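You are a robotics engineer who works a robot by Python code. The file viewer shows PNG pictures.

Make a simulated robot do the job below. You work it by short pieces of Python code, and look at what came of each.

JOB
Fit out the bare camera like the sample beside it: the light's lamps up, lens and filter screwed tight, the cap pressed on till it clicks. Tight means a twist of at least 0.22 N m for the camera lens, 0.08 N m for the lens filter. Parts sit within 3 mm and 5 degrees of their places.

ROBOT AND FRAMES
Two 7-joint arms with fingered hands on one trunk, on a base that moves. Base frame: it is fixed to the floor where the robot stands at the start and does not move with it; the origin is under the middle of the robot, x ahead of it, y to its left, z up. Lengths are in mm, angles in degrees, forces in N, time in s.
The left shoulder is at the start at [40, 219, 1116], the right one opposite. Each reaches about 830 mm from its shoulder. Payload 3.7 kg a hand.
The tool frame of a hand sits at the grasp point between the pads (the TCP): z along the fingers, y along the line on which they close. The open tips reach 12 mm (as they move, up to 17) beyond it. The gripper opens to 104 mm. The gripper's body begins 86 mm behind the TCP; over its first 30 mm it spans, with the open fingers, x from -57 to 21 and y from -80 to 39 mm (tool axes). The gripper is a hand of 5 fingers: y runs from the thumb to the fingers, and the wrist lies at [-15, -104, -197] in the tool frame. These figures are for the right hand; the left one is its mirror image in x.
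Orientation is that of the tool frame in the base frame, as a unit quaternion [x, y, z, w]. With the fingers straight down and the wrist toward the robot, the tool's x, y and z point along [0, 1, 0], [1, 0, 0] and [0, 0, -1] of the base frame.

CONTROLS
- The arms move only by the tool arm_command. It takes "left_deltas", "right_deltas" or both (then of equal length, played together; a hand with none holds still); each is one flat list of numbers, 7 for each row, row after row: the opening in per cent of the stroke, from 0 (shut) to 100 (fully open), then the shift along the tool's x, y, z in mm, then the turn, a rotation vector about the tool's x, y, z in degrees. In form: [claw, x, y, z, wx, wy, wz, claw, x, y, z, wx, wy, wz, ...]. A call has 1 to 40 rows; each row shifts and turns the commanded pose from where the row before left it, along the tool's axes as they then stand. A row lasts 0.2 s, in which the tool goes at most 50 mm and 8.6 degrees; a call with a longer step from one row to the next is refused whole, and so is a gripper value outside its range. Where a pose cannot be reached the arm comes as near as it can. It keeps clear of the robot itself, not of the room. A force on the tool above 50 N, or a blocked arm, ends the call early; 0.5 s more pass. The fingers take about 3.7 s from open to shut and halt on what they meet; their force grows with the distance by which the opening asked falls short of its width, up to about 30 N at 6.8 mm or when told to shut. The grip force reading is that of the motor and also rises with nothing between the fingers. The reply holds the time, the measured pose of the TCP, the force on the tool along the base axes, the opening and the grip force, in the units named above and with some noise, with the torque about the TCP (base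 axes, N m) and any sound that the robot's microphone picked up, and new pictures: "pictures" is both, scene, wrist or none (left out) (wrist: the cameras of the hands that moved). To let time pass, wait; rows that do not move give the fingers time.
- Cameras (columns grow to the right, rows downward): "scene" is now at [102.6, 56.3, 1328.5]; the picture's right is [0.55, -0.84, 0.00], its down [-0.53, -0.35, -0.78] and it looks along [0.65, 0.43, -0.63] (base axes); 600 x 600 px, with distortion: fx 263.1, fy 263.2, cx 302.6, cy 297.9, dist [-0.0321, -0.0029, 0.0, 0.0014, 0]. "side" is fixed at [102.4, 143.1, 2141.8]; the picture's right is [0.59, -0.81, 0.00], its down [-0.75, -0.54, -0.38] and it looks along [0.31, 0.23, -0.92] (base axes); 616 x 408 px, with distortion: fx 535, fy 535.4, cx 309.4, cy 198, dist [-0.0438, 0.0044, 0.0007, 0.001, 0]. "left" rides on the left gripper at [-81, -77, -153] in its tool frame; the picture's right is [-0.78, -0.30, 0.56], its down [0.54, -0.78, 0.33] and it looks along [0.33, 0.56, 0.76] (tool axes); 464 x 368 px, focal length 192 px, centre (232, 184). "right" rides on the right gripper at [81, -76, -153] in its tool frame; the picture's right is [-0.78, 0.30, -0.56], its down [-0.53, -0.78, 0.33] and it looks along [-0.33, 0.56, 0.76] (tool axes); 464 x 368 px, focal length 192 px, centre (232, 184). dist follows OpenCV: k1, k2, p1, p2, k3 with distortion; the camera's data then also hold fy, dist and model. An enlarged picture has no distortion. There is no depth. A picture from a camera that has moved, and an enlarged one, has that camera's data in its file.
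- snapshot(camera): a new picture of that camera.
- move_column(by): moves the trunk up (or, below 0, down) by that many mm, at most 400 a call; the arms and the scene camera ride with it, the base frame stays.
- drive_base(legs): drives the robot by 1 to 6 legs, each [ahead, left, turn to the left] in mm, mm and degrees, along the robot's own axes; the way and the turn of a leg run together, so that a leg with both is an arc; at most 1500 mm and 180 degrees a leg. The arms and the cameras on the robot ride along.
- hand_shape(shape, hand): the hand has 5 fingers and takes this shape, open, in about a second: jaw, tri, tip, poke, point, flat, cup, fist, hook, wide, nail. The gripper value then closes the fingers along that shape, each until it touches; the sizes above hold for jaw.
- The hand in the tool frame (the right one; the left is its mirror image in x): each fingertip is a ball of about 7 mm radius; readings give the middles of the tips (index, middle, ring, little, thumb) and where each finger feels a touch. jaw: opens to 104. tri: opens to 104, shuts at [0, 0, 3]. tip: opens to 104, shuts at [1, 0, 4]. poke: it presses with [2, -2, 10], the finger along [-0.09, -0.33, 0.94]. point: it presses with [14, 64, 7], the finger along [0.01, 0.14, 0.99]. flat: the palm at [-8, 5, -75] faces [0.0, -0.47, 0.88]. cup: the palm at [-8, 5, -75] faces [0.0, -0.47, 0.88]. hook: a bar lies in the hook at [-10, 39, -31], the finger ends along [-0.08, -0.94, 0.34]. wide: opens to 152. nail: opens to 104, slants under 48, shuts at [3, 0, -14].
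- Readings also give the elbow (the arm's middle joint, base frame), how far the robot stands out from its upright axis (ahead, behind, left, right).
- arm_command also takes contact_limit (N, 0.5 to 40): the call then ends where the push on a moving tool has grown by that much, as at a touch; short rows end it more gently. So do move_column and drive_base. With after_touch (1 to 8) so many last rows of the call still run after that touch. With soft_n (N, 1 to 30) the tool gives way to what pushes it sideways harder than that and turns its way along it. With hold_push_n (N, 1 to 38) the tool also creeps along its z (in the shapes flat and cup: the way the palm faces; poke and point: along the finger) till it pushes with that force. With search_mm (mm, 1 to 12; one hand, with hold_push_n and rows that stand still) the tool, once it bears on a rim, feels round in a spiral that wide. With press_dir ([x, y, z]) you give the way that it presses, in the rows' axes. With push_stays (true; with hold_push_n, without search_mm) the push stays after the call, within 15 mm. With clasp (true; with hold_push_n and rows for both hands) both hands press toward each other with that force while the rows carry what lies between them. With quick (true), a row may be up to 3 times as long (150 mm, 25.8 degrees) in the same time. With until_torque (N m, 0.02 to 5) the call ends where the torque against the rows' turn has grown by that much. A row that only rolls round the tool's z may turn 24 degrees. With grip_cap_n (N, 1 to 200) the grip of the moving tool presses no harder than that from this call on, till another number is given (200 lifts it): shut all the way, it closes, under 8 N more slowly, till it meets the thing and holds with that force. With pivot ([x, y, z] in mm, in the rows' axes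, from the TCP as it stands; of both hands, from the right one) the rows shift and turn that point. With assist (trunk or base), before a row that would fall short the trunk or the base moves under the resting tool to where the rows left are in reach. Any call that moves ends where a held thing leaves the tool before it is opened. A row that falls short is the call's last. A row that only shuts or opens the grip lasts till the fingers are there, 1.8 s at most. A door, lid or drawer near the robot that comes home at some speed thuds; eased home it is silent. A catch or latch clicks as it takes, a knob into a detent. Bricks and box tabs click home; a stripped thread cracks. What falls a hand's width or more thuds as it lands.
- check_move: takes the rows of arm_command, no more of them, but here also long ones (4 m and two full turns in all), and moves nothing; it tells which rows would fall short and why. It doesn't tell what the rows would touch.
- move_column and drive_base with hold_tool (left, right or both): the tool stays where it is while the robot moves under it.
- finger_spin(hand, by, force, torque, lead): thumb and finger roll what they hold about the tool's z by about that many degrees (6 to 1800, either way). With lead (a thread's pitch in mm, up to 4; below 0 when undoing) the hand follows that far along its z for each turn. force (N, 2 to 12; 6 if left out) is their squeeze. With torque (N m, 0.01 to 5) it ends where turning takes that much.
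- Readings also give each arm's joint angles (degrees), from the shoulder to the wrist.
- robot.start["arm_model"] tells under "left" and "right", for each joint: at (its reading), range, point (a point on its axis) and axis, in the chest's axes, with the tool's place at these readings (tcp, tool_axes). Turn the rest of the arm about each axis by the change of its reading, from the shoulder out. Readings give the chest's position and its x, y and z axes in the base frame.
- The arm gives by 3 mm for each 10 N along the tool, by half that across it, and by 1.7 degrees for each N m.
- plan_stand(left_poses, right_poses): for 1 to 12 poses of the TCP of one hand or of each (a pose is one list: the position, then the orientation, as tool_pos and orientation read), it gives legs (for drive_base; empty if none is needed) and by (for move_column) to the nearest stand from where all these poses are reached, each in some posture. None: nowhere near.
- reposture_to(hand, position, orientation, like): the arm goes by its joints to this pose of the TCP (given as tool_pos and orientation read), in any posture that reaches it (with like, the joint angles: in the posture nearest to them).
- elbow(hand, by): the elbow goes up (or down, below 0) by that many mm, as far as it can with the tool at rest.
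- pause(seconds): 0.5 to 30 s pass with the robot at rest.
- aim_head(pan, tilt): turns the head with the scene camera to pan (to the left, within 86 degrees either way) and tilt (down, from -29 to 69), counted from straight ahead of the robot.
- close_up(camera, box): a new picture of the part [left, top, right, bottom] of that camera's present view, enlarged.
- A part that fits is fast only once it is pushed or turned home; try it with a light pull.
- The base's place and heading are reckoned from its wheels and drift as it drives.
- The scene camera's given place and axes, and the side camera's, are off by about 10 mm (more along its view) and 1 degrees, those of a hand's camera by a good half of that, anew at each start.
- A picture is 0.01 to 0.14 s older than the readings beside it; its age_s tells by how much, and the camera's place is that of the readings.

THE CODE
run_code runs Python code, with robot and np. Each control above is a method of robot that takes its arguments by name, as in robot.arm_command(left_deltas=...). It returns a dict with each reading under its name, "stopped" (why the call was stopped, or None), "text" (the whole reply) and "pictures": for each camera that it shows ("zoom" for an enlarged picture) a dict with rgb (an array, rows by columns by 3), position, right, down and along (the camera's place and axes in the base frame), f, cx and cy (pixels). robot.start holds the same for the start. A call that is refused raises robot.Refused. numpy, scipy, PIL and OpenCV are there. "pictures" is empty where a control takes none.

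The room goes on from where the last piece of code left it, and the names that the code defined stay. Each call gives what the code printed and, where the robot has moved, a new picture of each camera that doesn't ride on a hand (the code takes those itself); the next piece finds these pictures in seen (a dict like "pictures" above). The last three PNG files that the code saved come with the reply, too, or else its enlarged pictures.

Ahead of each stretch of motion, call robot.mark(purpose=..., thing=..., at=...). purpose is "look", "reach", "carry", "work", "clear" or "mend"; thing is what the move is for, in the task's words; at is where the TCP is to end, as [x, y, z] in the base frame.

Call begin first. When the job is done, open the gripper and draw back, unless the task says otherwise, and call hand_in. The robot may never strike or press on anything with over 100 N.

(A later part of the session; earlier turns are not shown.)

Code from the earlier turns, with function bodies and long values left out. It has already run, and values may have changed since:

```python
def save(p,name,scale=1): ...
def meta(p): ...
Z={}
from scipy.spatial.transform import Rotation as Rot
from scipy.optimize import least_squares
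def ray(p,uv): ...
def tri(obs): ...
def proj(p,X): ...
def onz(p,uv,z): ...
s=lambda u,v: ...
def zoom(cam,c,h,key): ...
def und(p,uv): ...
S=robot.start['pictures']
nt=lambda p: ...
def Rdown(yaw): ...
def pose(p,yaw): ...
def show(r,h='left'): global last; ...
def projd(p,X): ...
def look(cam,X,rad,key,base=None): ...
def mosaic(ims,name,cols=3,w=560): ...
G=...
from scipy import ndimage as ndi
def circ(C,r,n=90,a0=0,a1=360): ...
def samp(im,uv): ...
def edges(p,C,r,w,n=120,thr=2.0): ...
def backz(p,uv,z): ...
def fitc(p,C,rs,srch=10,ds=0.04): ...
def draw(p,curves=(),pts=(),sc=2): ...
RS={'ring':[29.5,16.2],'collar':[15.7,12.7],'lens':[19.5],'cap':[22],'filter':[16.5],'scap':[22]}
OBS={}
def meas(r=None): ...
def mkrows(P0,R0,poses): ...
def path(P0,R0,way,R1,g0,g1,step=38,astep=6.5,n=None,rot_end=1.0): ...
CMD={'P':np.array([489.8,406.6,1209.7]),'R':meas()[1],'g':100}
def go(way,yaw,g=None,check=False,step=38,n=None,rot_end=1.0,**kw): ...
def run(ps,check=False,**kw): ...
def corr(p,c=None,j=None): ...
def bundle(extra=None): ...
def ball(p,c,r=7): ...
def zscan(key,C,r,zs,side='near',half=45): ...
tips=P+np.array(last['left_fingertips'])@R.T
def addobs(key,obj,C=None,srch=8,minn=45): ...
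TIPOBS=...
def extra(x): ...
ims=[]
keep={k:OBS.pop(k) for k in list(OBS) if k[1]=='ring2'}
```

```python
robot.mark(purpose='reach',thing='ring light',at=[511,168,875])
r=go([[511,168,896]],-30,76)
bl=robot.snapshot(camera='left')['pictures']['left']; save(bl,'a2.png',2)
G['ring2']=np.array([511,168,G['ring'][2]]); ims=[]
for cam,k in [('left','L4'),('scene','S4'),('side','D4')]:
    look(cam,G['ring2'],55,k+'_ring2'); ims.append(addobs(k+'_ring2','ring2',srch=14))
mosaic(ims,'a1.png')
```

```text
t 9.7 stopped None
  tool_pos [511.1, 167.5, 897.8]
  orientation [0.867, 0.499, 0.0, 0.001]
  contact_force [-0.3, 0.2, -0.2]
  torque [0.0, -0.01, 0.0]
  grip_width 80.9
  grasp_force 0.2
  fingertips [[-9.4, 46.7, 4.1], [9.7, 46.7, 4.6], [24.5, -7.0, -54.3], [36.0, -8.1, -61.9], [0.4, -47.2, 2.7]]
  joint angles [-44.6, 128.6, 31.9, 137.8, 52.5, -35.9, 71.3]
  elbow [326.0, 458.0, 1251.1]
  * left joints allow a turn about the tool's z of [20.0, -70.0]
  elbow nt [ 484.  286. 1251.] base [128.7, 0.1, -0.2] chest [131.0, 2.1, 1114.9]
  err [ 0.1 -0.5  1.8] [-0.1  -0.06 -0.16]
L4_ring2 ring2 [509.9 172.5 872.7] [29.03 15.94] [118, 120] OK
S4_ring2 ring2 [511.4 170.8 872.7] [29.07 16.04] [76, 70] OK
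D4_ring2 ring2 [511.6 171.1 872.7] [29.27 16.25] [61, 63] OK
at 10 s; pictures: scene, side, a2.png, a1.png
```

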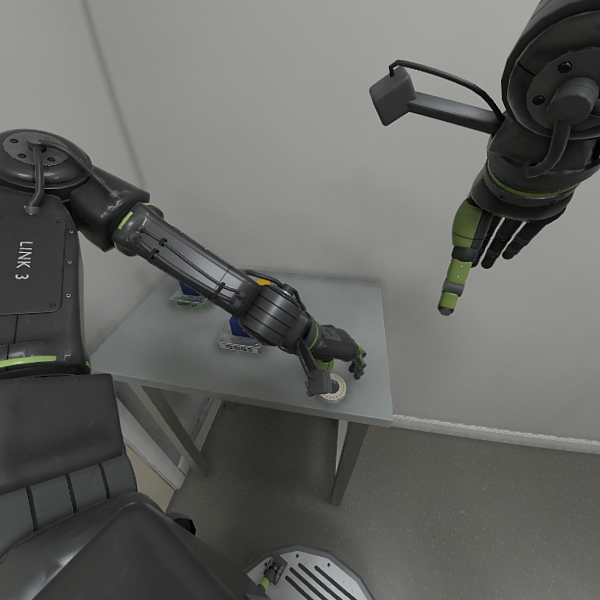

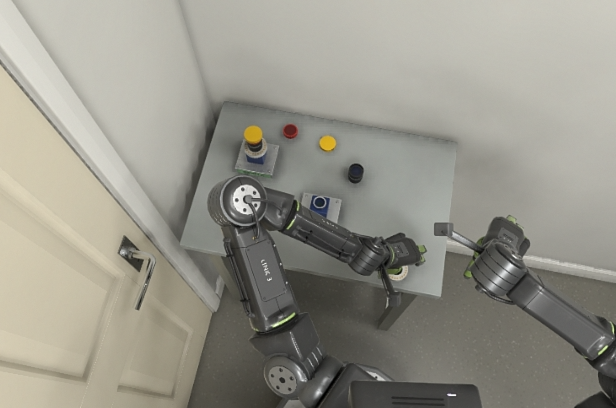

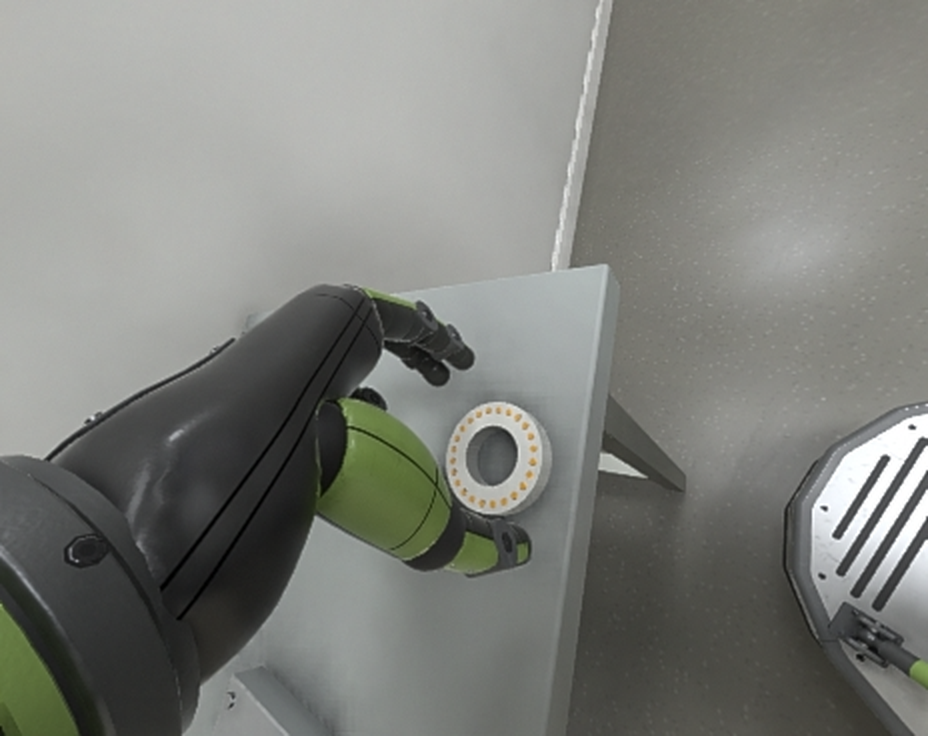

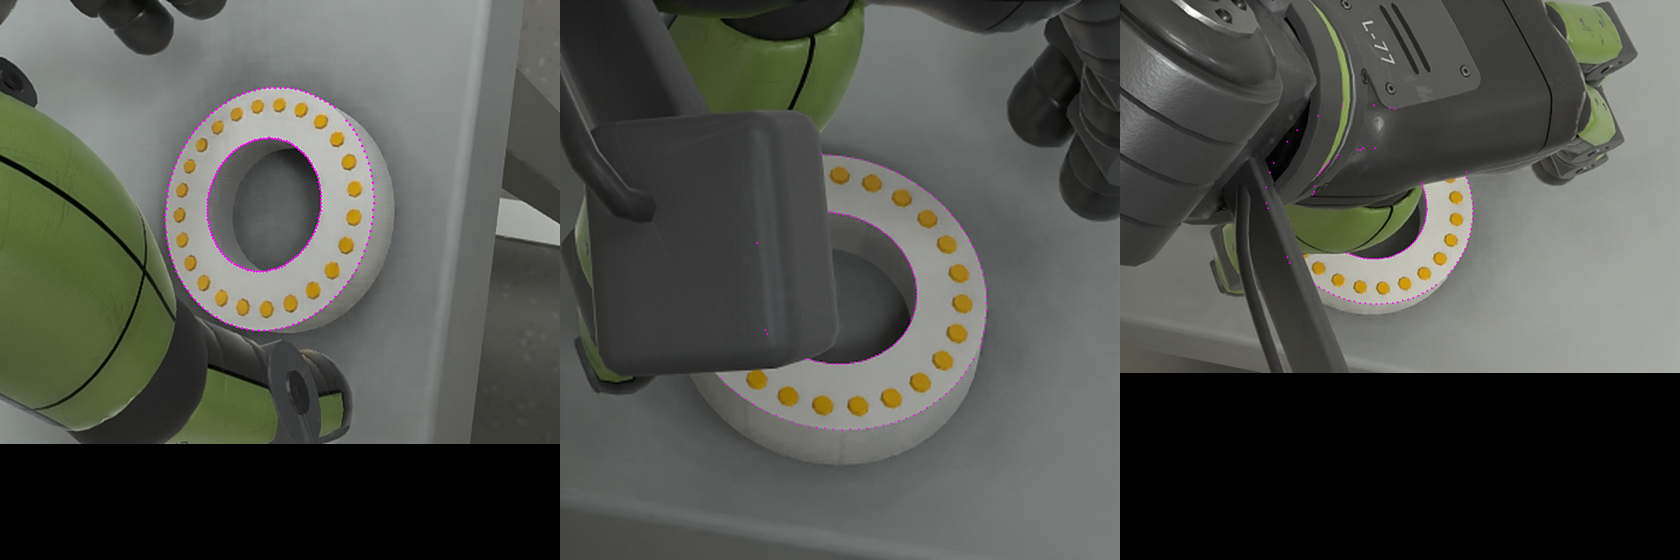

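```python
OBS.pop(('D4_ring2','ring2'))
for k in ['L3_ring2','S3_ring2']: OBS[(k,'ring2')]=keep[(k,'ring2')]
TS=TIPOBS; TIPOBS=[]; bundle(extra); TIPOBS=TS; bundle(extra)
ims=[]
for key in ['L3_f','L3_t','S3_f','S3_t']:
    q=corr(Z[key]); ims.append(draw(q,[ball(q,t) for t in tips[[0,1,4]]]))
mosaic(ims,'a1.png',cols=4,w=450)
```

```text
left [-4.16  3.18  3.19  0.18 -0.2  -0.27] [2.09 1.56 2.67 0.13 0.09 0.15]
scene [ 1.15 -7.61  7.05 -0.24 -0.41 -0.59] [1.44 2.75 2.36 0.07 0.16 0.13]
side [-0.3  -0.    0.53  0.42  0.25  0.06] [2.05 2.31 3.48 0.1  0.11 0.18]
right [ 0. -0.  0.  0. -0. -0.] [4.   4.   4.   0.45 0.45 0.45]
cap [700.74 509.8  869.55  21.97] [1.6  1.51 3.44]
collar [521.31 410.39 942.74  15.52  12.79] [1.3  1.22 3.41]
filter [670.46 612.94 875.66  16.57] [1.8  1.53 3.44]
lens [661.81 394.25 906.26  19.5 ] [1.35 1.4  3.42]
ring [496.96 257.96 872.32  29.06  16.01] [1.19 1.19 3.42]
ring2 [512.59 173.48 872.32  29.07  16.  ] [1.19 1.2  3.42]
scap [ 552.09  633.22 1003.46   21.99] [1.72 1.38 3.41]
cost 53.82522775966648 jit [np.float64(0.19), np.float64(0.13), np.float64(0.09), np.float64(0.12), np.float64(0.08), np.float64(0.06), np.float64(0.06), np.float64(0.06), np.float64(0.0)]
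left [-4.52  2.24  2.94  0.23 -0.17 -0.21] [0.68 0.76 1.65 0.12 0.09 0.14]
scene [ 1.42 -8.27  6.76 -0.25 -0.33 -0.53] [1.24 1.03 1.7  0.07 0.15 0.12]
side [-0.15 -0.64 -0.02  0.42  0.28  0.14] [1.95 1.81 2.42 0.1  0.11 0.17]
right [ 0. -0. -0. -0.  0. -0.] [4.   4.   4.   0.45 0.45 0.45]
cap [701.84 509.09 870.21  21.97] [1.25 1.14 1.59]
collar [522.22 409.94 943.41  15.53  12.8 ] [0.92 0.87 1.54]
filter [671.71 612.3  876.32  16.57] [1.44 1.19 1.6 ]
lens [662.73 393.58 906.92  19.5 ] [1.01 1.01 1.55]
ring [497.65 257.53 872.97  29.07  16.01] [0.86 0.83 1.56]
ring2 [513.03 172.75 872.97  29.07  16.  ] [1.   0.66 1.56]
scap [ 553.35  632.74 1004.14   21.99] [1.35 1.07 1.56]
cost 56.44514555226156 jit [np.float64(0.25), np.float64(0.17), np.float64(0.1), np.float64(0.24), np.float64(0.11), np.float64(0.05), np.float64(0.08), np.float64(0.03), np.float64(0.0)]
at 10 s; pictures: a1.png
```

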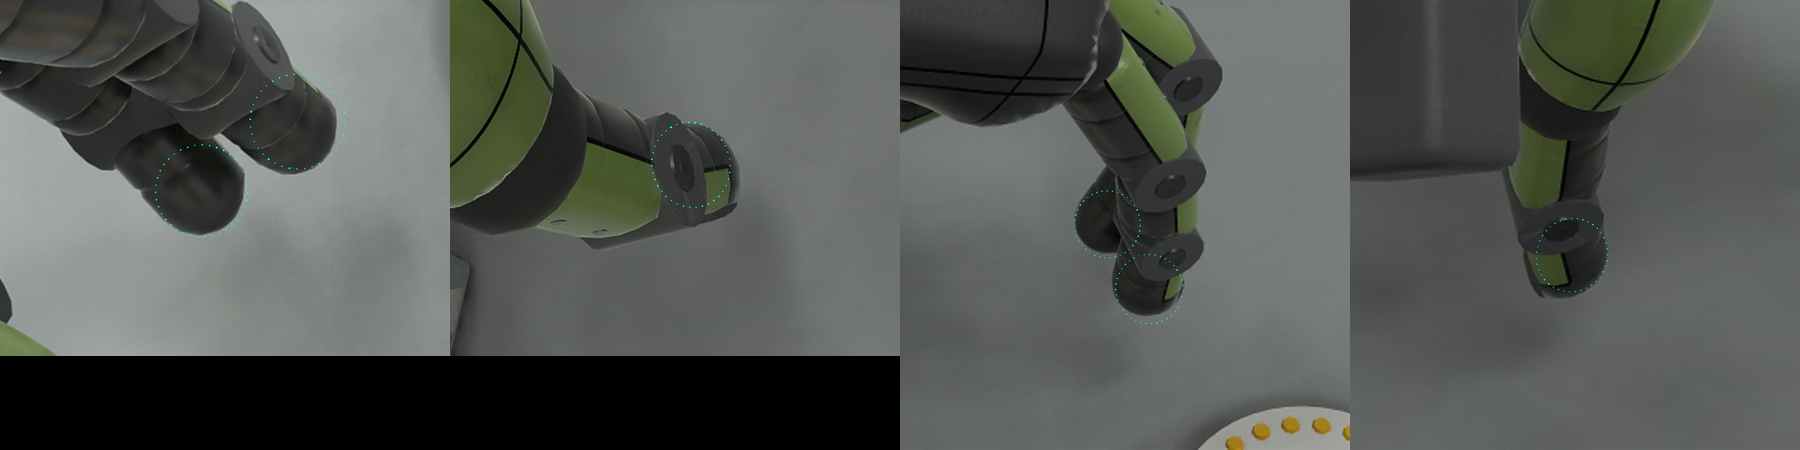

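```python
CMD['P']=CMD['P']+[0.2,-0.7,1.6]
def line(P1,n,g=None,R1=None):
    g1=CMD['g'] if g is None else g; P1=np.array(P1,float)
    return [(g1,CMD['P']+(P1-CMD['P'])*(i+1)/n,CMD['R']) for i in range(n)]
R0=CMD['R']; xy=[512.6,173.0]
ps=[(70,np.array([512.0,170.5,893.]),R0),(70,np.r_[xy,888.5],R0)]+[(70,np.r_[xy,z],R0) for z in [883.5,879,876.5,875,874,873,872,871,870,869]]
ps.append((70,np.r_[xy,870.2],R0))
r=run(ps,contact_limit=2.5,after_touch=1); print(r['text'][:300])
```

```text
t 12.7 stopped stopped in row 13 (left hand): the force on the tool changed by as much as was asked; the commanded pose now lies on the row's line, as far along as the tool got
  tool_pos [514.3, 173.1, 872.7]
  orientation [0.867, 0.499, 0.0, 0.002]
  contact_force [-0.4, -0.6, 0.9]
  torque [-0.02, -0.05, 0.0]
  grip_width 70.5
  grasp_force 0.0
  fingertips [[-9.2, 43.8, 4.2], [9.4, 44.2, 4.0], [24.5, -7.0, -54.3], [36.0, -8.1, -61.9], [-0.2, -44.5, 2.8]]
  joint angles [-50.9, 127.1, 32.4, 136.5, 45.1, -36.2, 73.5]
  elbow [335.8, 469.1, 1232.0]
  * left_touch [None, [12.2, 44.3, 12.6], None, None, None]
  * left joints allow a turn about the tool's z of [30.0, -60.0]
  * stopped in row 13 (left hand) the force on the tool changed by as much as was asked; the commanded pose now lies on the row's line, as far along as the tool got
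  elbow nt [ 498.  292. 1232.] base [128.7, 0.1, -0.2] chest [131.0, 2.0, 1114.9]
  err [1.7 0.1 2.5] [-0.2  -0.11 -0.16]
time: 12.7
left_tool_pos: [514.3, 173.1, 872.7]
left_orientation: [0.867, 0.499, 0.0, 0.002]
left_contact_force: [-0.4, -0.6, 0.9]
left_torque: [-0.02, -0.05, 0.0]
left_grip_width: 70.5
left_grasp_force: 0.0
left_shape: tri
left_fingertips: [[-9.2, 43.8, 4.2], [9.4, 44.2, 4.0], [24.5, -7.0, -54.3],
at 13 s; pictures: scene, side
```

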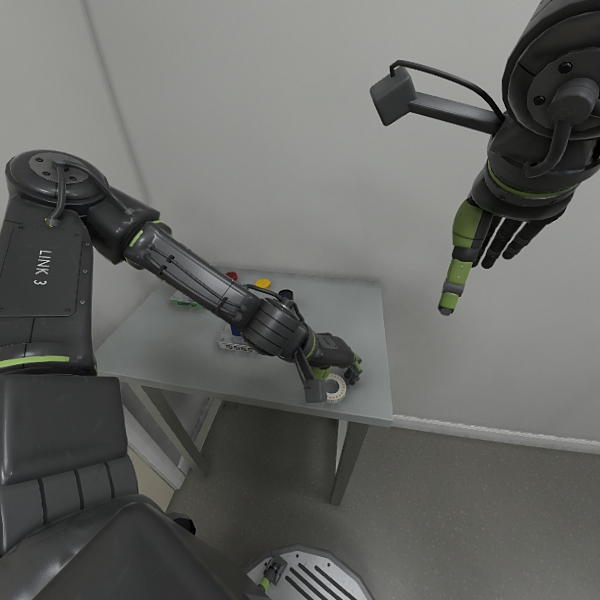

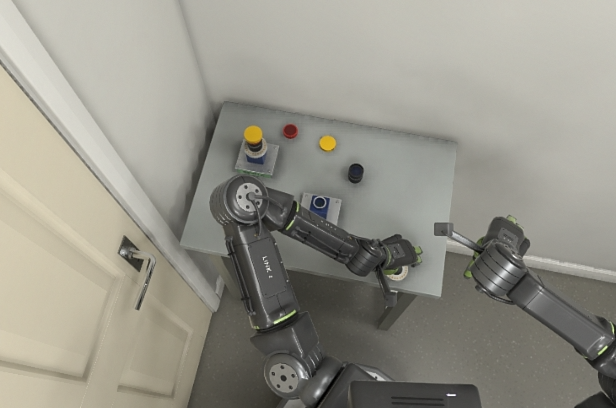

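```python
CMD['R']=Rdown(-30); CMD['P']=np.array([513.6,173.1,871.8])
P1=CMD['P']+[-0.7,0,1.3]
r=run([(62,P1,CMD['R']),(0,P1,CMD['R'])],grip_cap_n=14)
bl=robot.snapshot(camera='left')['pictures']['left']
q=corr(look('left',G['ring2'],55,'tmp',bl)); C,rs,E=fitc(q,G['ring2'],RS['ring2'],6); print(C,rs,[len(e) for e in E])
mosaic([draw(q,pts=E),look('scene',G['ring2'],60,'tmp'),look('right',G['ring2'],60,'tmp')],'a1.png')
```

```text
t 14.2 stopped None
  tool_pos [512.3, 172.3, 871.0]
  orientation [0.867, 0.499, 0.0, 0.001]
  contact_force [0.0, 0.6, 0.3]
  torque [0.02, 0.02, -0.04]
  grip_width 51.4
  grasp_force 14.0
  fingertips [[-9.1, 33.9, 3.6], [9.6, 34.7, 4.0], [24.5, -6.6, -60.7], [36.4, -6.8, -66.0], [0.3, -31.2, 4.0]]
  joint angles [-50.6, 127.2, 32.3, 136.7, 45.4, -36.2, 73.4]
  elbow [335.0, 464.5, 1231.2]
  * left_touch [[-8.4, 31.2, 4.2], [8.0, 29.6, 3.5], None, None, [-1.2, -25.0, 2.5]]
  * left joints allow a turn about the tool's z of [30.0, -60.0]
  elbow nt [ 495.  288. 1231.] base [128.7, 0.1, -0.2] chest [131.9, 1.8, 1115.1]
  err [-0.6 -0.8 -2.1] [-0.1  -0.06 -0.16]
[513.50399274 172.48535119 872.97176857] [28.71473551 15.78130117] [82, 120]
at 14 s; pictures: scene, side, a1.png
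```

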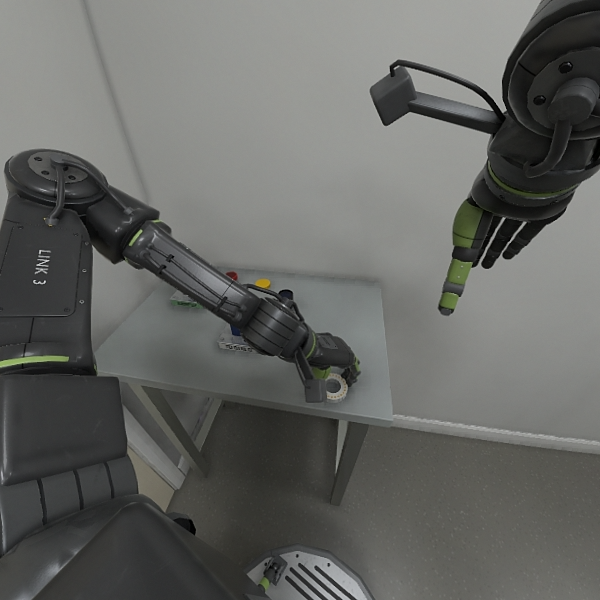

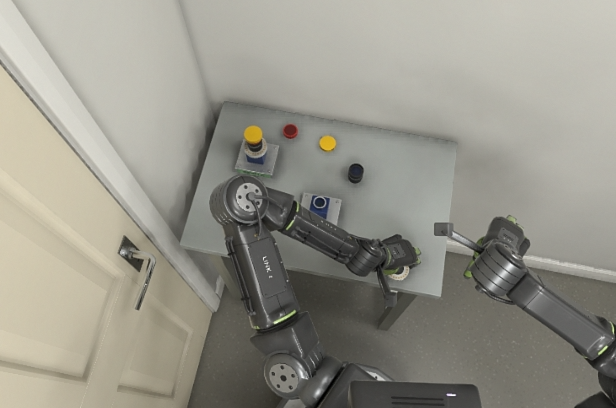

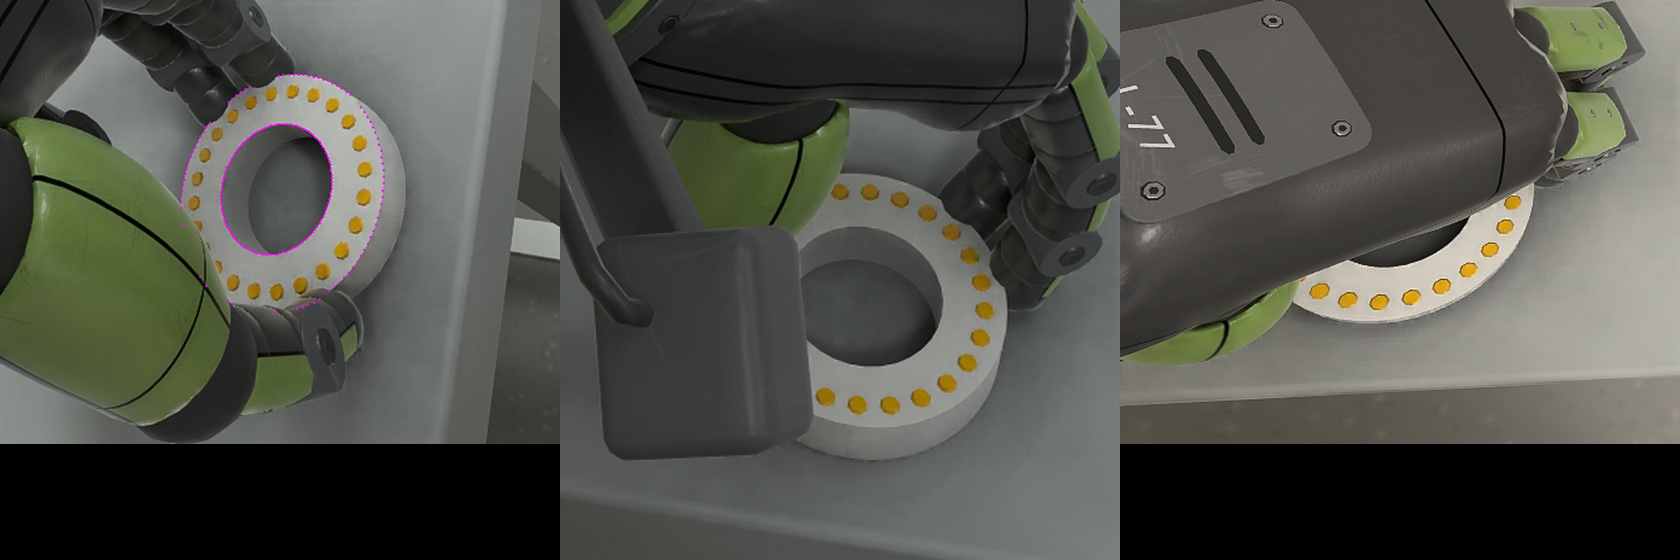

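```python
def camA(p): return np.column_stack([p['right'],p['down'],p['along']])
for p,P,qq in [(S['left'],[360.2,405.9,1209.7],[.707,.707,-.002,0]),(Z['L1_ring'],[488.0,406.2,1208.6],[.707,.707,-.001,0]),(Z['L2_ring'],[490.4,257.4,981.8],[.626,.78,0,-.003]),(Z['L3_f'],[495.5,255.2,897.6],[.867,.498,0,.001]),(Z['L4_ring2'],[511.1,167.5,897.8],[.867,.499,0,.001]),(bl,last['left_tool_pos'],last['left_orientation'])]:
    R=Rot.from_quat(qq).as_matrix(); print((R.T@(np.array(p['position'])-P)).round(1),np.degrees(Rot.from_matrix(R.T@camA(p)).as_rotvec()).round(2))
for yaw in (-30,-15,0,15):
    print(yaw); go([[513,173,950],[540,260,1000],[522,408,990],[522,409.5,965]],yaw,check=True)
```

```text
[ -80.7  -77.8 -152.1] [ -38.72  -38.54 -143.62]
[ -80.6  -75.3 -154.1] [ -38.51  -38.42 -143.66]
[ -81.2  -74.5 -154.5] [ -38.42  -38.48 -143.66]
[ -81.6  -76.2 -153.4] [ -38.61  -38.41 -143.64]
[ -81.9  -76.  -153.2] [ -38.68  -38.48 -143.61]
[ -79.6  -77.  -152.7] [ -38.58  -38.48 -143.69]
-30
11 every row is in reach
left fingertips at the last pose, as now bent (base frame): [[548.0, 384.0, 960.0], [557.0, 400.0, 960.0], [528.0, 435.0, 1025.0], [534.0, 444.0, 1030.0], [495.0, 425.0, 961.0]]
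-15
11 every row is in reach
left fingertips at the last pose, as now bent (base frame): [[553.0, 392.0, 960.0], [558.0, 409.0, 960.0], [522.0, 436.0, 1025.0], [524.0, 446.0, 1030.0], [492.0, 417.0, 961.0]]
0
11 every row is in reach
left fingertips at the last pose, as now bent (base frame): [[557.0, 400.0, 960.0], [557.0, 418.0, 960.0], [515.0, 434.0, 1025.0], [515.0, 445.0, 1030.0], [491.0, 409.0, 961.0]]
15
11 every row is in reach
left fingertips at the last pose, as now bent (base frame): [[558.0, 410.0, 960.0], [554.0, 427.0, 960.0], [509.0, 432.0, 1025.0], [506.0, 442.0, 1030.0], [492.0, 401.0, 961.0]]
at 14 s; pictures: scene, side
```

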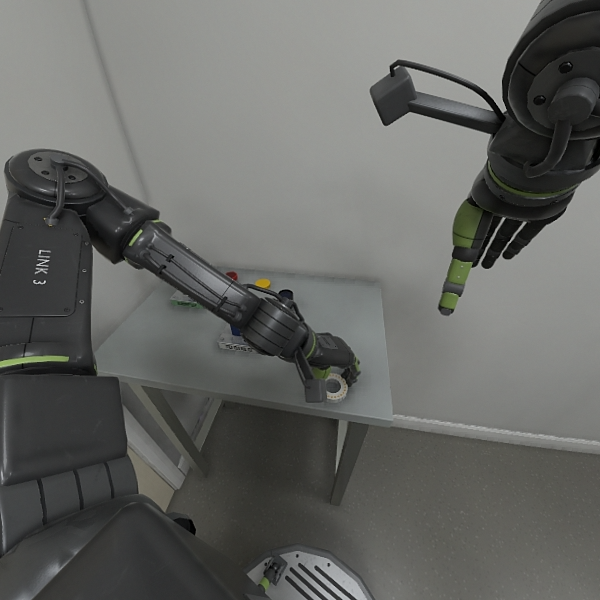

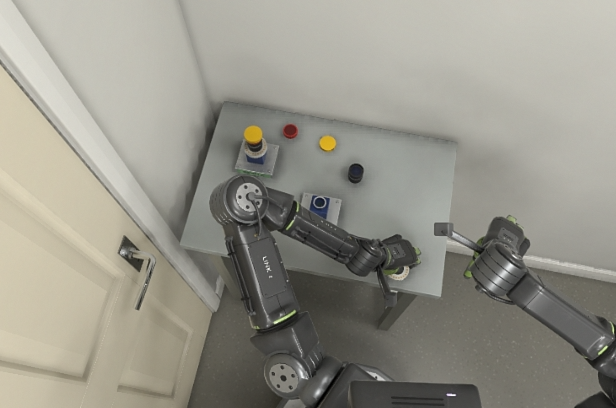

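```python
RC=Rot.from_rotvec(np.radians([-38.59,-38.47,-143.65])).as_matrix(); OC=np.array([-81.,-76.5,-153.2])
def tcp(p):
    R=camA(p)@RC.T; return np.array(p['position'])-R@OC,R
def snap():
    global bl
    bl=robot.snapshot(camera='left')['pictures']['left']; bl['cam']='left'; P,R=tcp(bl)
    print('TCP by cam',P.round(1),'cmd',CMD['P'].round(1),'rot err',np.degrees(Rot.from_matrix(R@CMD['R'].T).as_rotvec()).round(2)); return P,R
P,R=snap(); CMD['P']=P.copy()
ring_t=R.T@(np.array([514.6,172.4,871.1])-P); print(ring_t)
robot.mark(purpose='carry',thing='ring light',at=[521,410,943])
r=go([[513,173,950],[540,260,1000],[520,408,990],[520.5,409.5,962]],0)
P,R=snap()
mosaic([look('left',P+[0,0,-10],48,'L5',bl),look('scene',P+[0,0,-15],55,'S5'),look('side',P+[0,0,-10],55,'D5')],'a1.png',w=620)
```

```text
TCP by cam [512.5 173.7 870.4] cmd [512.9 173.1 873.1] rot err [-0.12 -0.05 -0.12]
[-0.12891241  2.45152202 -0.65691959]
t 16.9 stopped None
  tool_pos [520.0, 409.1, 964.9]
  orientation [0.708, 0.707, -0.001, 0.001]
  contact_force [-0.3, -0.4, -0.5]
  torque [0.01, -0.03, 0.03]
  grip_width 51.1
  grasp_force 14.3
  fingertips [[-9.1, 33.9, 3.6], [9.6, 34.7, 4.0], [25.5, -5.1, -65.2], [36.0, -6.2, -70.0], [0.3, -31.2, 4.0]]
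  joint angles [25.3, 110.0, -27.8, 124.1, 85.0, -46.1, 33.0]
  elbow [143.0, 520.2, 1213.4]
  * left_touch [[-8.8, 30.6, 3.3], [7.8, 30.5, 4.3], None, None, [-1.0, -26.6, 2.8]]
  * left joints allow a turn about the tool's z of [190.0, -160.0]
  elbow nt [ 342.  417. 1213.] base [128.8, 0.1, -0.2] chest [130.3, 2.3, 1115.8]
  err [-0.5 -0.4  2.9] [-0.16 -0.   -0.08]
TCP by cam [519.5 410.  963.1] cmd [520.5 409.5 962. ] rot err [-0.1  -0.05 -0.15]
at 17 s; pictures: scene, side, a1.png
```

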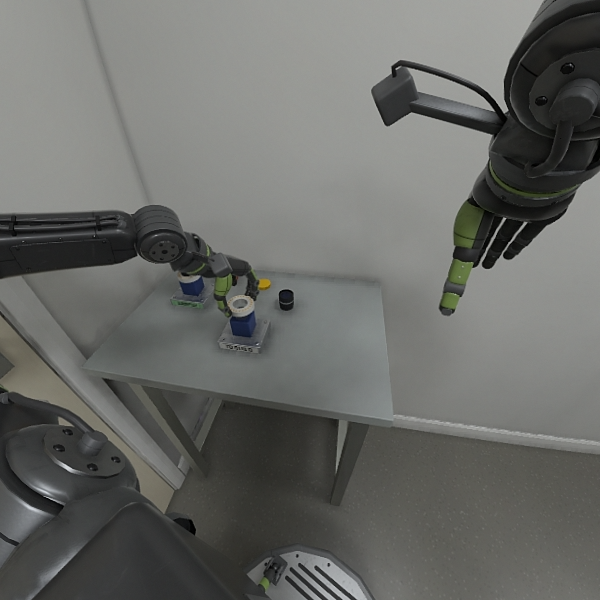

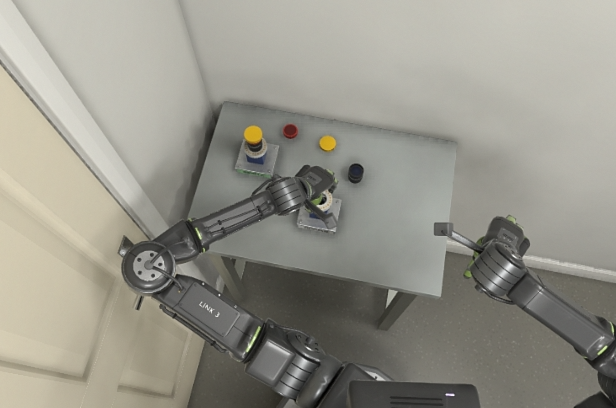

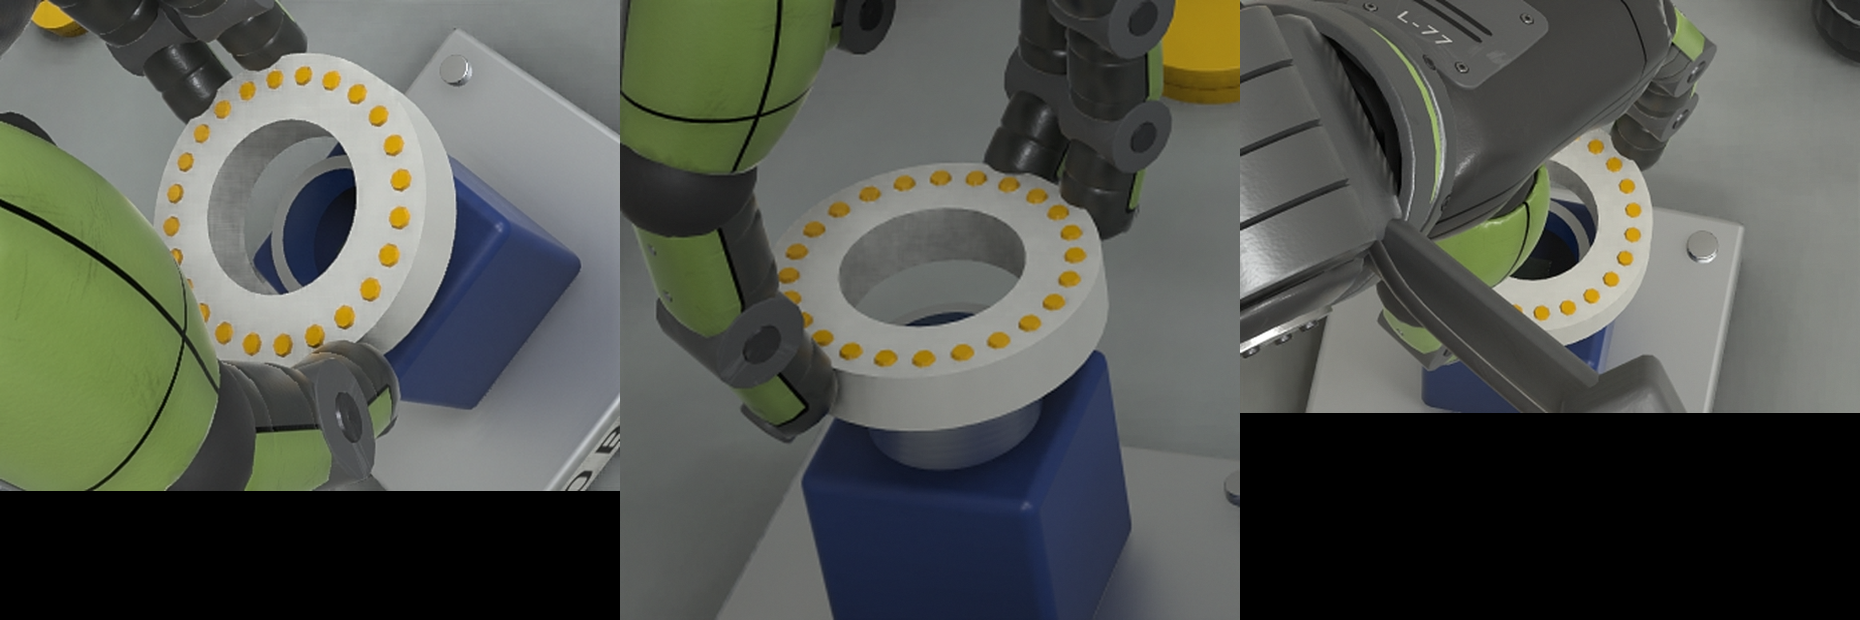

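```python
def circ3(v,r,n=120,dz=0):
    Rt=Rot.from_rotvec(np.radians([v[3],v[4],0])).as_matrix(); return np.array(v[:3])+circ([0,0,dz],r,n)@Rt.T
def edges3(p,X,w,thr=2.0):
    im=ndi.gaussian_filter(np.asarray(p['rgb'],float),(1,1,0)); n=len(X)
    uv=proj(p,X); t=np.roll(uv,-1,0)-np.roll(uv,1,0); nn=np.column_stack([t[:,1],-t[:,0]]); nn/=np.linalg.norm(nn,axis=1)[:,None]
    ss=np.arange(-w,w+.01,.25); q=uv[:,None]+nn[:,None]*ss[None,:,None]
    g=np.linalg.norm(samp(im,q+nn[:,None]*.5)-samp(im,q-nn[:,None]*.5),axis=-1)
    j=g.argmax(1); e=q[np.arange(n),j]; H,W=im.shape[:2]
    ok=(j>0)&(j<len(ss)-1)&(g.max(1)>thr)&(e[:,0]>2)&(e[:,1]>2)&(e[:,0]<W-2)&(e[:,1]<H-2)
    return e,nn,ok
def fit3(qs,v0,rs,free=(0,1,2,3,4),ws=(8,5,3,2.5)):
    """rs: list of (radius,dz)"""
    v=np.r_[v0,np.zeros(5-len(v0))].astype(float); free=list(free)
    for w in ws:
        D=[(q,r,dz)+edges3(q,circ3(v,r,dz=dz),w) for q in qs for r,dz in rs]
        def f(x):
            u=v.copy(); u[free]=x
            return np.concatenate([(((proj(q,circ3(u,r,dz=dz))-e)*nn).sum(1))[ok] for q,r,dz,e,nn,ok in D])
        o=least_squares(f,v[free],loss='cauchy',f_scale=max(.5,w/5)); v[free]=o.x
    res=f(o.x); return v,int((np.abs(res)<1).sum()),len(res)
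qs=[corr(Z[k]) for k in ['L5','S5','D5']]
c0=P+R@ring_t; rr_=[(29.07,0),(16.0,0)]; cr_=[(15.53,0),(12.8,0)]
v,a,b=fit3(qs,c0,rr_); print('pred',c0.round(1),'ring',v.round(2),a,b)
for q in qs:
    print(q['cam'],'ring',[np.round(x,2) for x in fit3([q],v,rr_,free=(0,1),ws=(4,2.5))],'collar',[np.round(x,2) for x in fit3([q],G['collar'],cr_+([(15.53,-12.2)] if q['cam']=='scene' else []),free=(0,1),ws=(5,3,2.5))])
print(fit3([qs[0]],v,rr_))
mosaic([draw(q,[circ3(v,r) for r,_ in rr_]+[circ(G['collar'],r) for r,_ in cr_]) for q in qs],'a1.png',w=620)
```

```text
pred [521.9 409.9 963.8] ring [ 5.2285e+02  4.0959e+02  9.6488e+02 -0.0000e+00  5.3000e-01] 352 429
left ring [array([ 5.2124e+02,  4.0983e+02,  9.6488e+02, -0.0000e+00,  5.3000e-01]), np.int64(198), np.int64(209)] collar [array([520.4 , 410.12, 943.41,   0.  ,   0.  ]), np.int64(101), np.int64(124)]
scene ring [array([ 5.2287e+02,  4.0959e+02,  9.6488e+02, -0.0000e+00,  5.3000e-01]), np.int64(208), np.int64(219)] collar [array([522.01, 409.9 , 943.41,   0.  ,   0.  ]), np.int64(108), np.int64(129)]
side ring [array([ 5.2284e+02,  4.0960e+02,  9.6488e+02, -0.0000e+00,  5.3000e-01]), np.int64(110), np.int64(132)] collar [array([522.23, 410.03, 943.41,   0.  ,   0.  ]), np.int64(66), np.int64(98)]
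(array([5.21677486e+02, 4.10179300e+02, 9.64037504e+02, 1.43611551e-01,
       5.82377317e-01]), 196, 211)
at 17 s; pictures: a1.png
```

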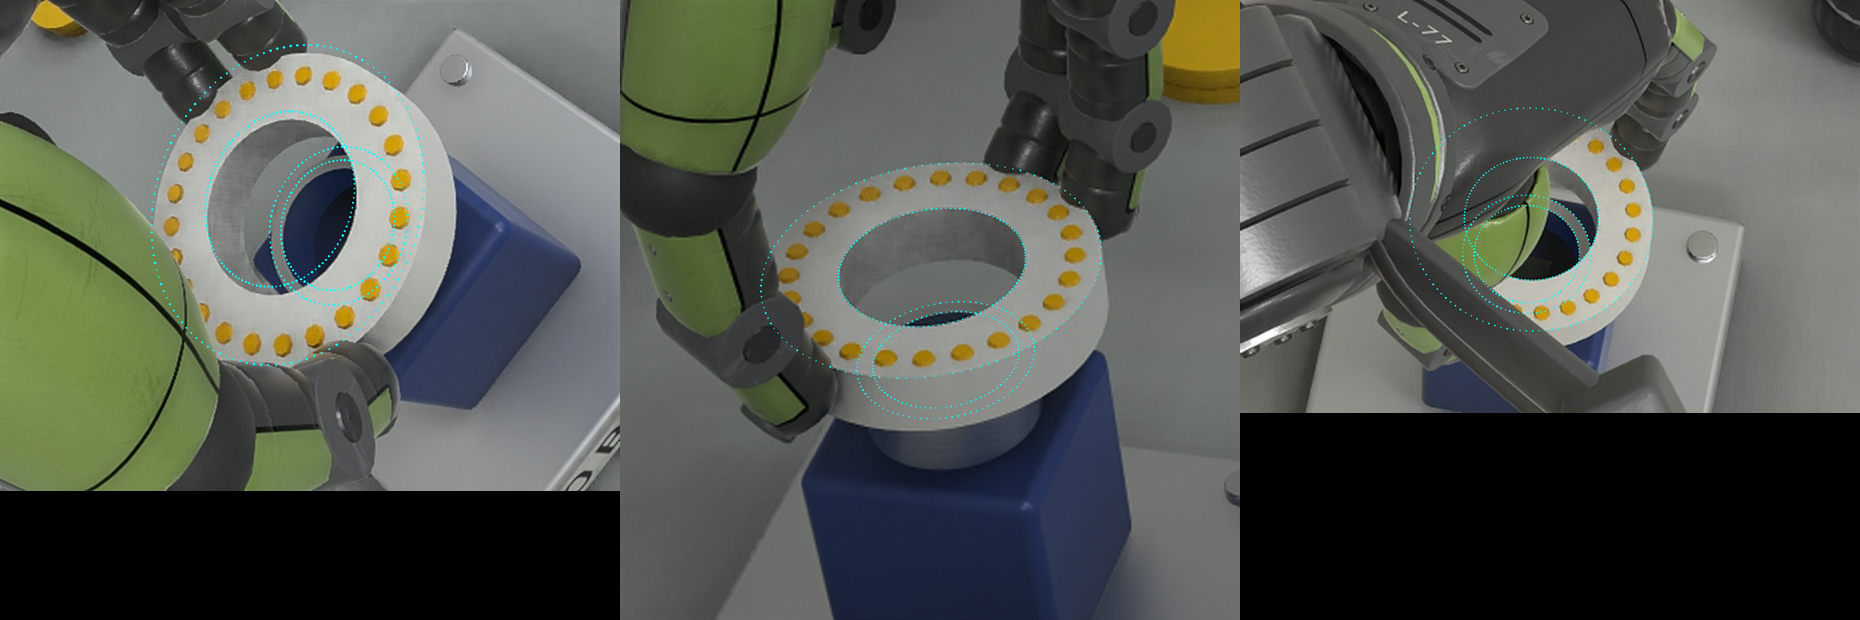

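```python
np.set_printoptions(suppress=True,precision=2)
P0=CMD['P'].copy(); R0=Rot.from_rotvec(np.radians([0,-0.4,0])).as_matrix()@CMD['R']
ps=[(0,P0+[-0.8,0.35,-d],R0) for d in [3,6,8,9.5,11,13,15.5,18,20,21,22,23,24]]
robot.mark(purpose='carry',thing='ring light',at=[519,410,942])
r=run(ps,contact_limit=3.5)
P,R=snap()
qs=[corr(look(c,G['collar'],55,'tmp')) for c in ['left','scene','side']]
v,a,b=fit3(qs[1:],np.r_[G['collar'][:2],P[2]+1.5],rr_); print(v,a,b,v[:3]-G['collar'])
mosaic([draw(q,[circ3(v,r) for r,_ in rr_]) for q in qs],'a1.png',w=620)
```

```text
t 18.7 stopped stopped in row 7 (left hand): the force on the tool changed by as much as was asked; the commanded pose now lies on the row's line, as far along as the tool got
  tool_pos [520.4, 409.4, 953.6]
  orientation [0.708, 0.706, 0.0, 0.004]
  contact_force [-0.7, -0.8, 1.7]
  torque [-0.01, 0.01, 0.06]
  grip_width 50.9
  grasp_force 13.7
  fingertips [[-9.1, 33.9, 3.6], [9.6, 34.7, 4.0], [25.5, -5.1, -65.2], [36.0, -6.2, -70.0], [0.3, -31.2, 4.0]]
  joint angles [25.1, 109.7, -29.8, 124.5, 82.8, -44.2, 34.1]
  elbow [144.9, 520.2, 1211.5]
  * left_touch [[-8.0, 31.0, 3.4], [8.9, 30.6, 3.6], None, None, [-1.4, -25.8, 3.3]]
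  * left joints allow a turn about the tool's z of [190.0, -160.0]
  * stopped in row 7 (left hand) the force on the tool changed by as much as was asked; the commanded pose now lies on the row's line, as far along as the tool got
  elbow nt [ 344.  416. 1212.] base [128.7, 0.1, -0.2] chest [130.2, 1.9, 1115.8]
  err [ 0.7 -0.5 15.6] [-0.32  0.08 -0.16]
TCP by cam [520.8 410.4 953.1] cmd [520.4 409.4 953.6] rot err [ 0.17 -0.02 -0.04]
[522.64 408.94 954.75   1.48   0.39] 305 337 [ 0.41 -0.99 11.34]
at 19 s; pictures: scene, side, a1.png
```

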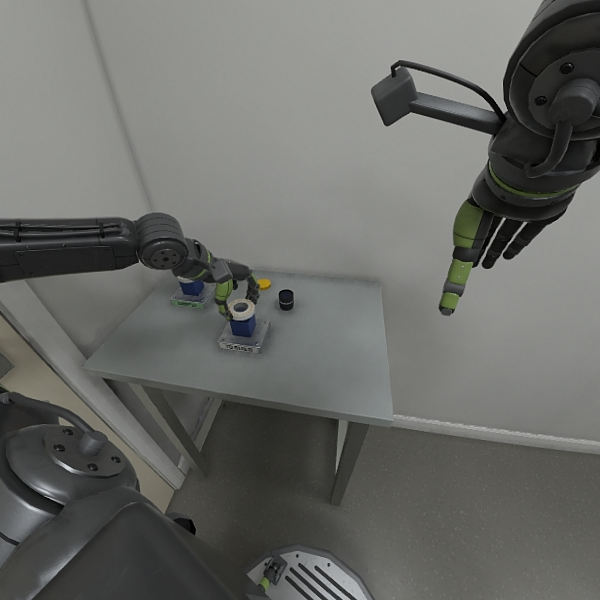

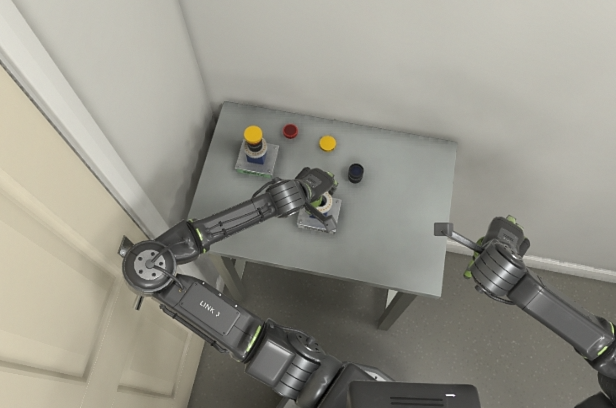

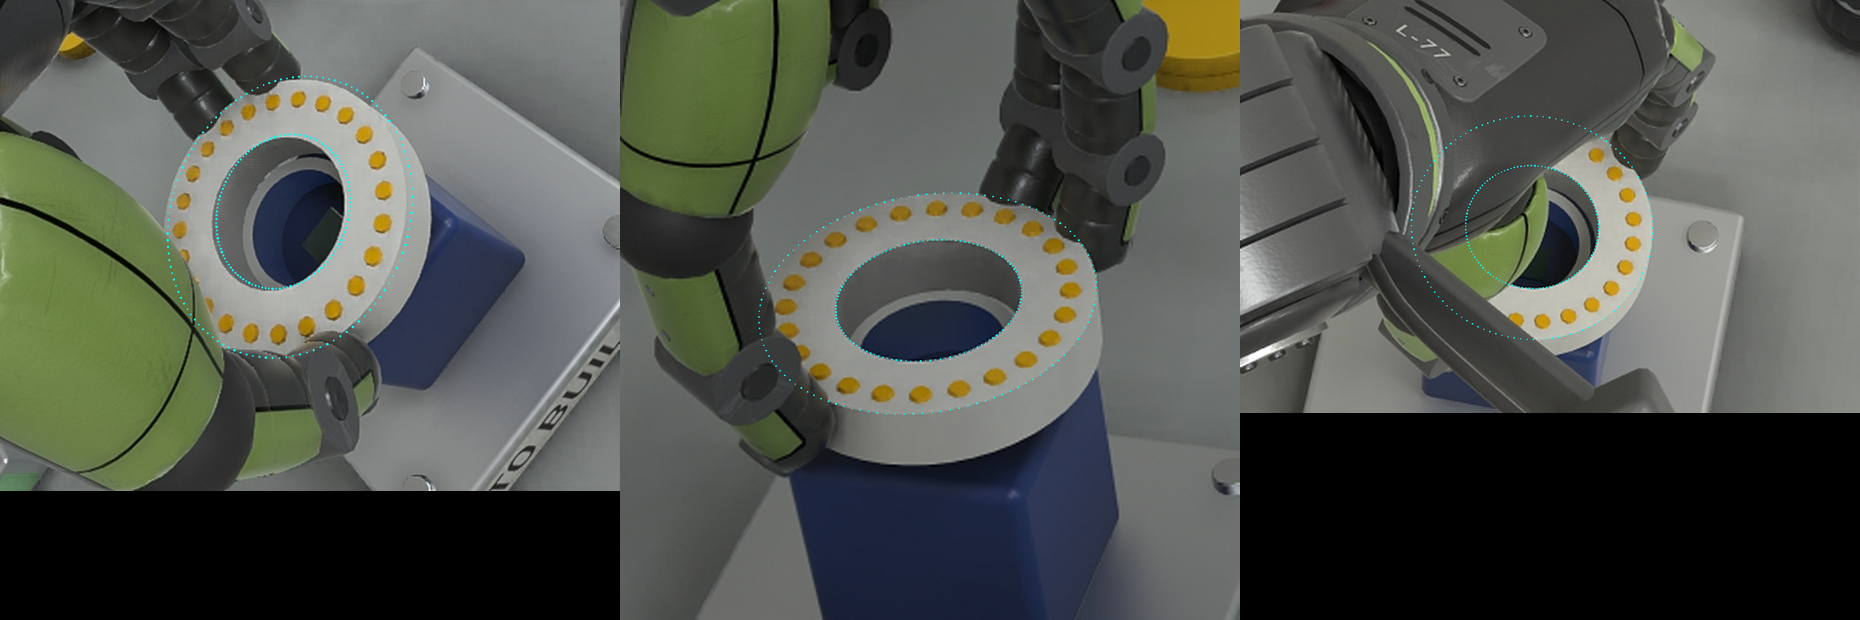

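```python
CMD['R']=R0; P0=CMD['P'].copy()
ps=[(0,P0+[-0.4,0.9,0.0],R0),(0,P0+[-0.4,0.9,-0.3],R0)]+[(0,P0+[-0.4,0.9,-d],R0) for d in [1.2,2.5,4,6,8,9.5,10.5,11.5,12.5,13.3,14]]
r=run(ps,contact_limit=4)
P,R=snap()
qs=[corr(look(c,G['collar'],55,'tmp')) for c in ['left','scene','side']]
v,a,b=fit3(qs[1:],np.r_[G['collar'][:2],P[2]+1.5],rr_); print(v,a,b,v[:3]-G['collar'])
mosaic([draw(q,[circ3(v,r) for r,_ in rr_]) for q in qs],'a1.png',w=620)
```

```text
t 22.2 stopped stopped in row 13 (left hand): the force on the tool changed by as much as was asked; the commanded pose now lies on the row's line, as far along as the tool got
  tool_pos [519.4, 410.1, 941.7]
  orientation [0.708, 0.706, 0.0, 0.004]
  contact_force [-0.8, 0.9, 1.3]
  torque [0.02, 0.0, -0.02]
  grip_width 50.9
  grasp_force 14.2
  fingertips [[-9.1, 33.9, 3.6], [9.6, 34.7, 4.0], [25.5, -5.1, -65.2], [36.0, -6.2, -70.0], [0.3, -31.2, 4.0]]
  joint angles [24.5, 108.9, -31.2, 124.6, 80.1, -43.1, 35.5]
  elbow [144.8, 523.7, 1206.0]
  * left_touch [[-8.4, 30.4, 3.2], [8.2, 30.1, 4.0], None, None, [-0.7, -25.9, 3.5]]
  * left joints allow a turn about the tool's z of [200.0, -30.0]
  * stopped in row 13 (left hand) the force on the tool changed by as much as was asked; the commanded pose now lies on the row's line, as far along as the tool got
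  elbow nt [ 345.  420. 1206.] base [128.7, 0.1, -0.2] chest [129.9, 2.1, 1115.8]
  err [-0.6 -0.2  2.1] [-0.32  0.08 -0.16]
TCP by cam [520.7 409.2 941.3] cmd [519.4 410.1 941.7] rot err [ 0.08 -0.05 -0.12]
[522.62 409.43 943.07  -0.02   0.08] 287 330 [ 0.39 -0.5  -0.34]
at 22 s; pictures: scene, side, a1.png
```

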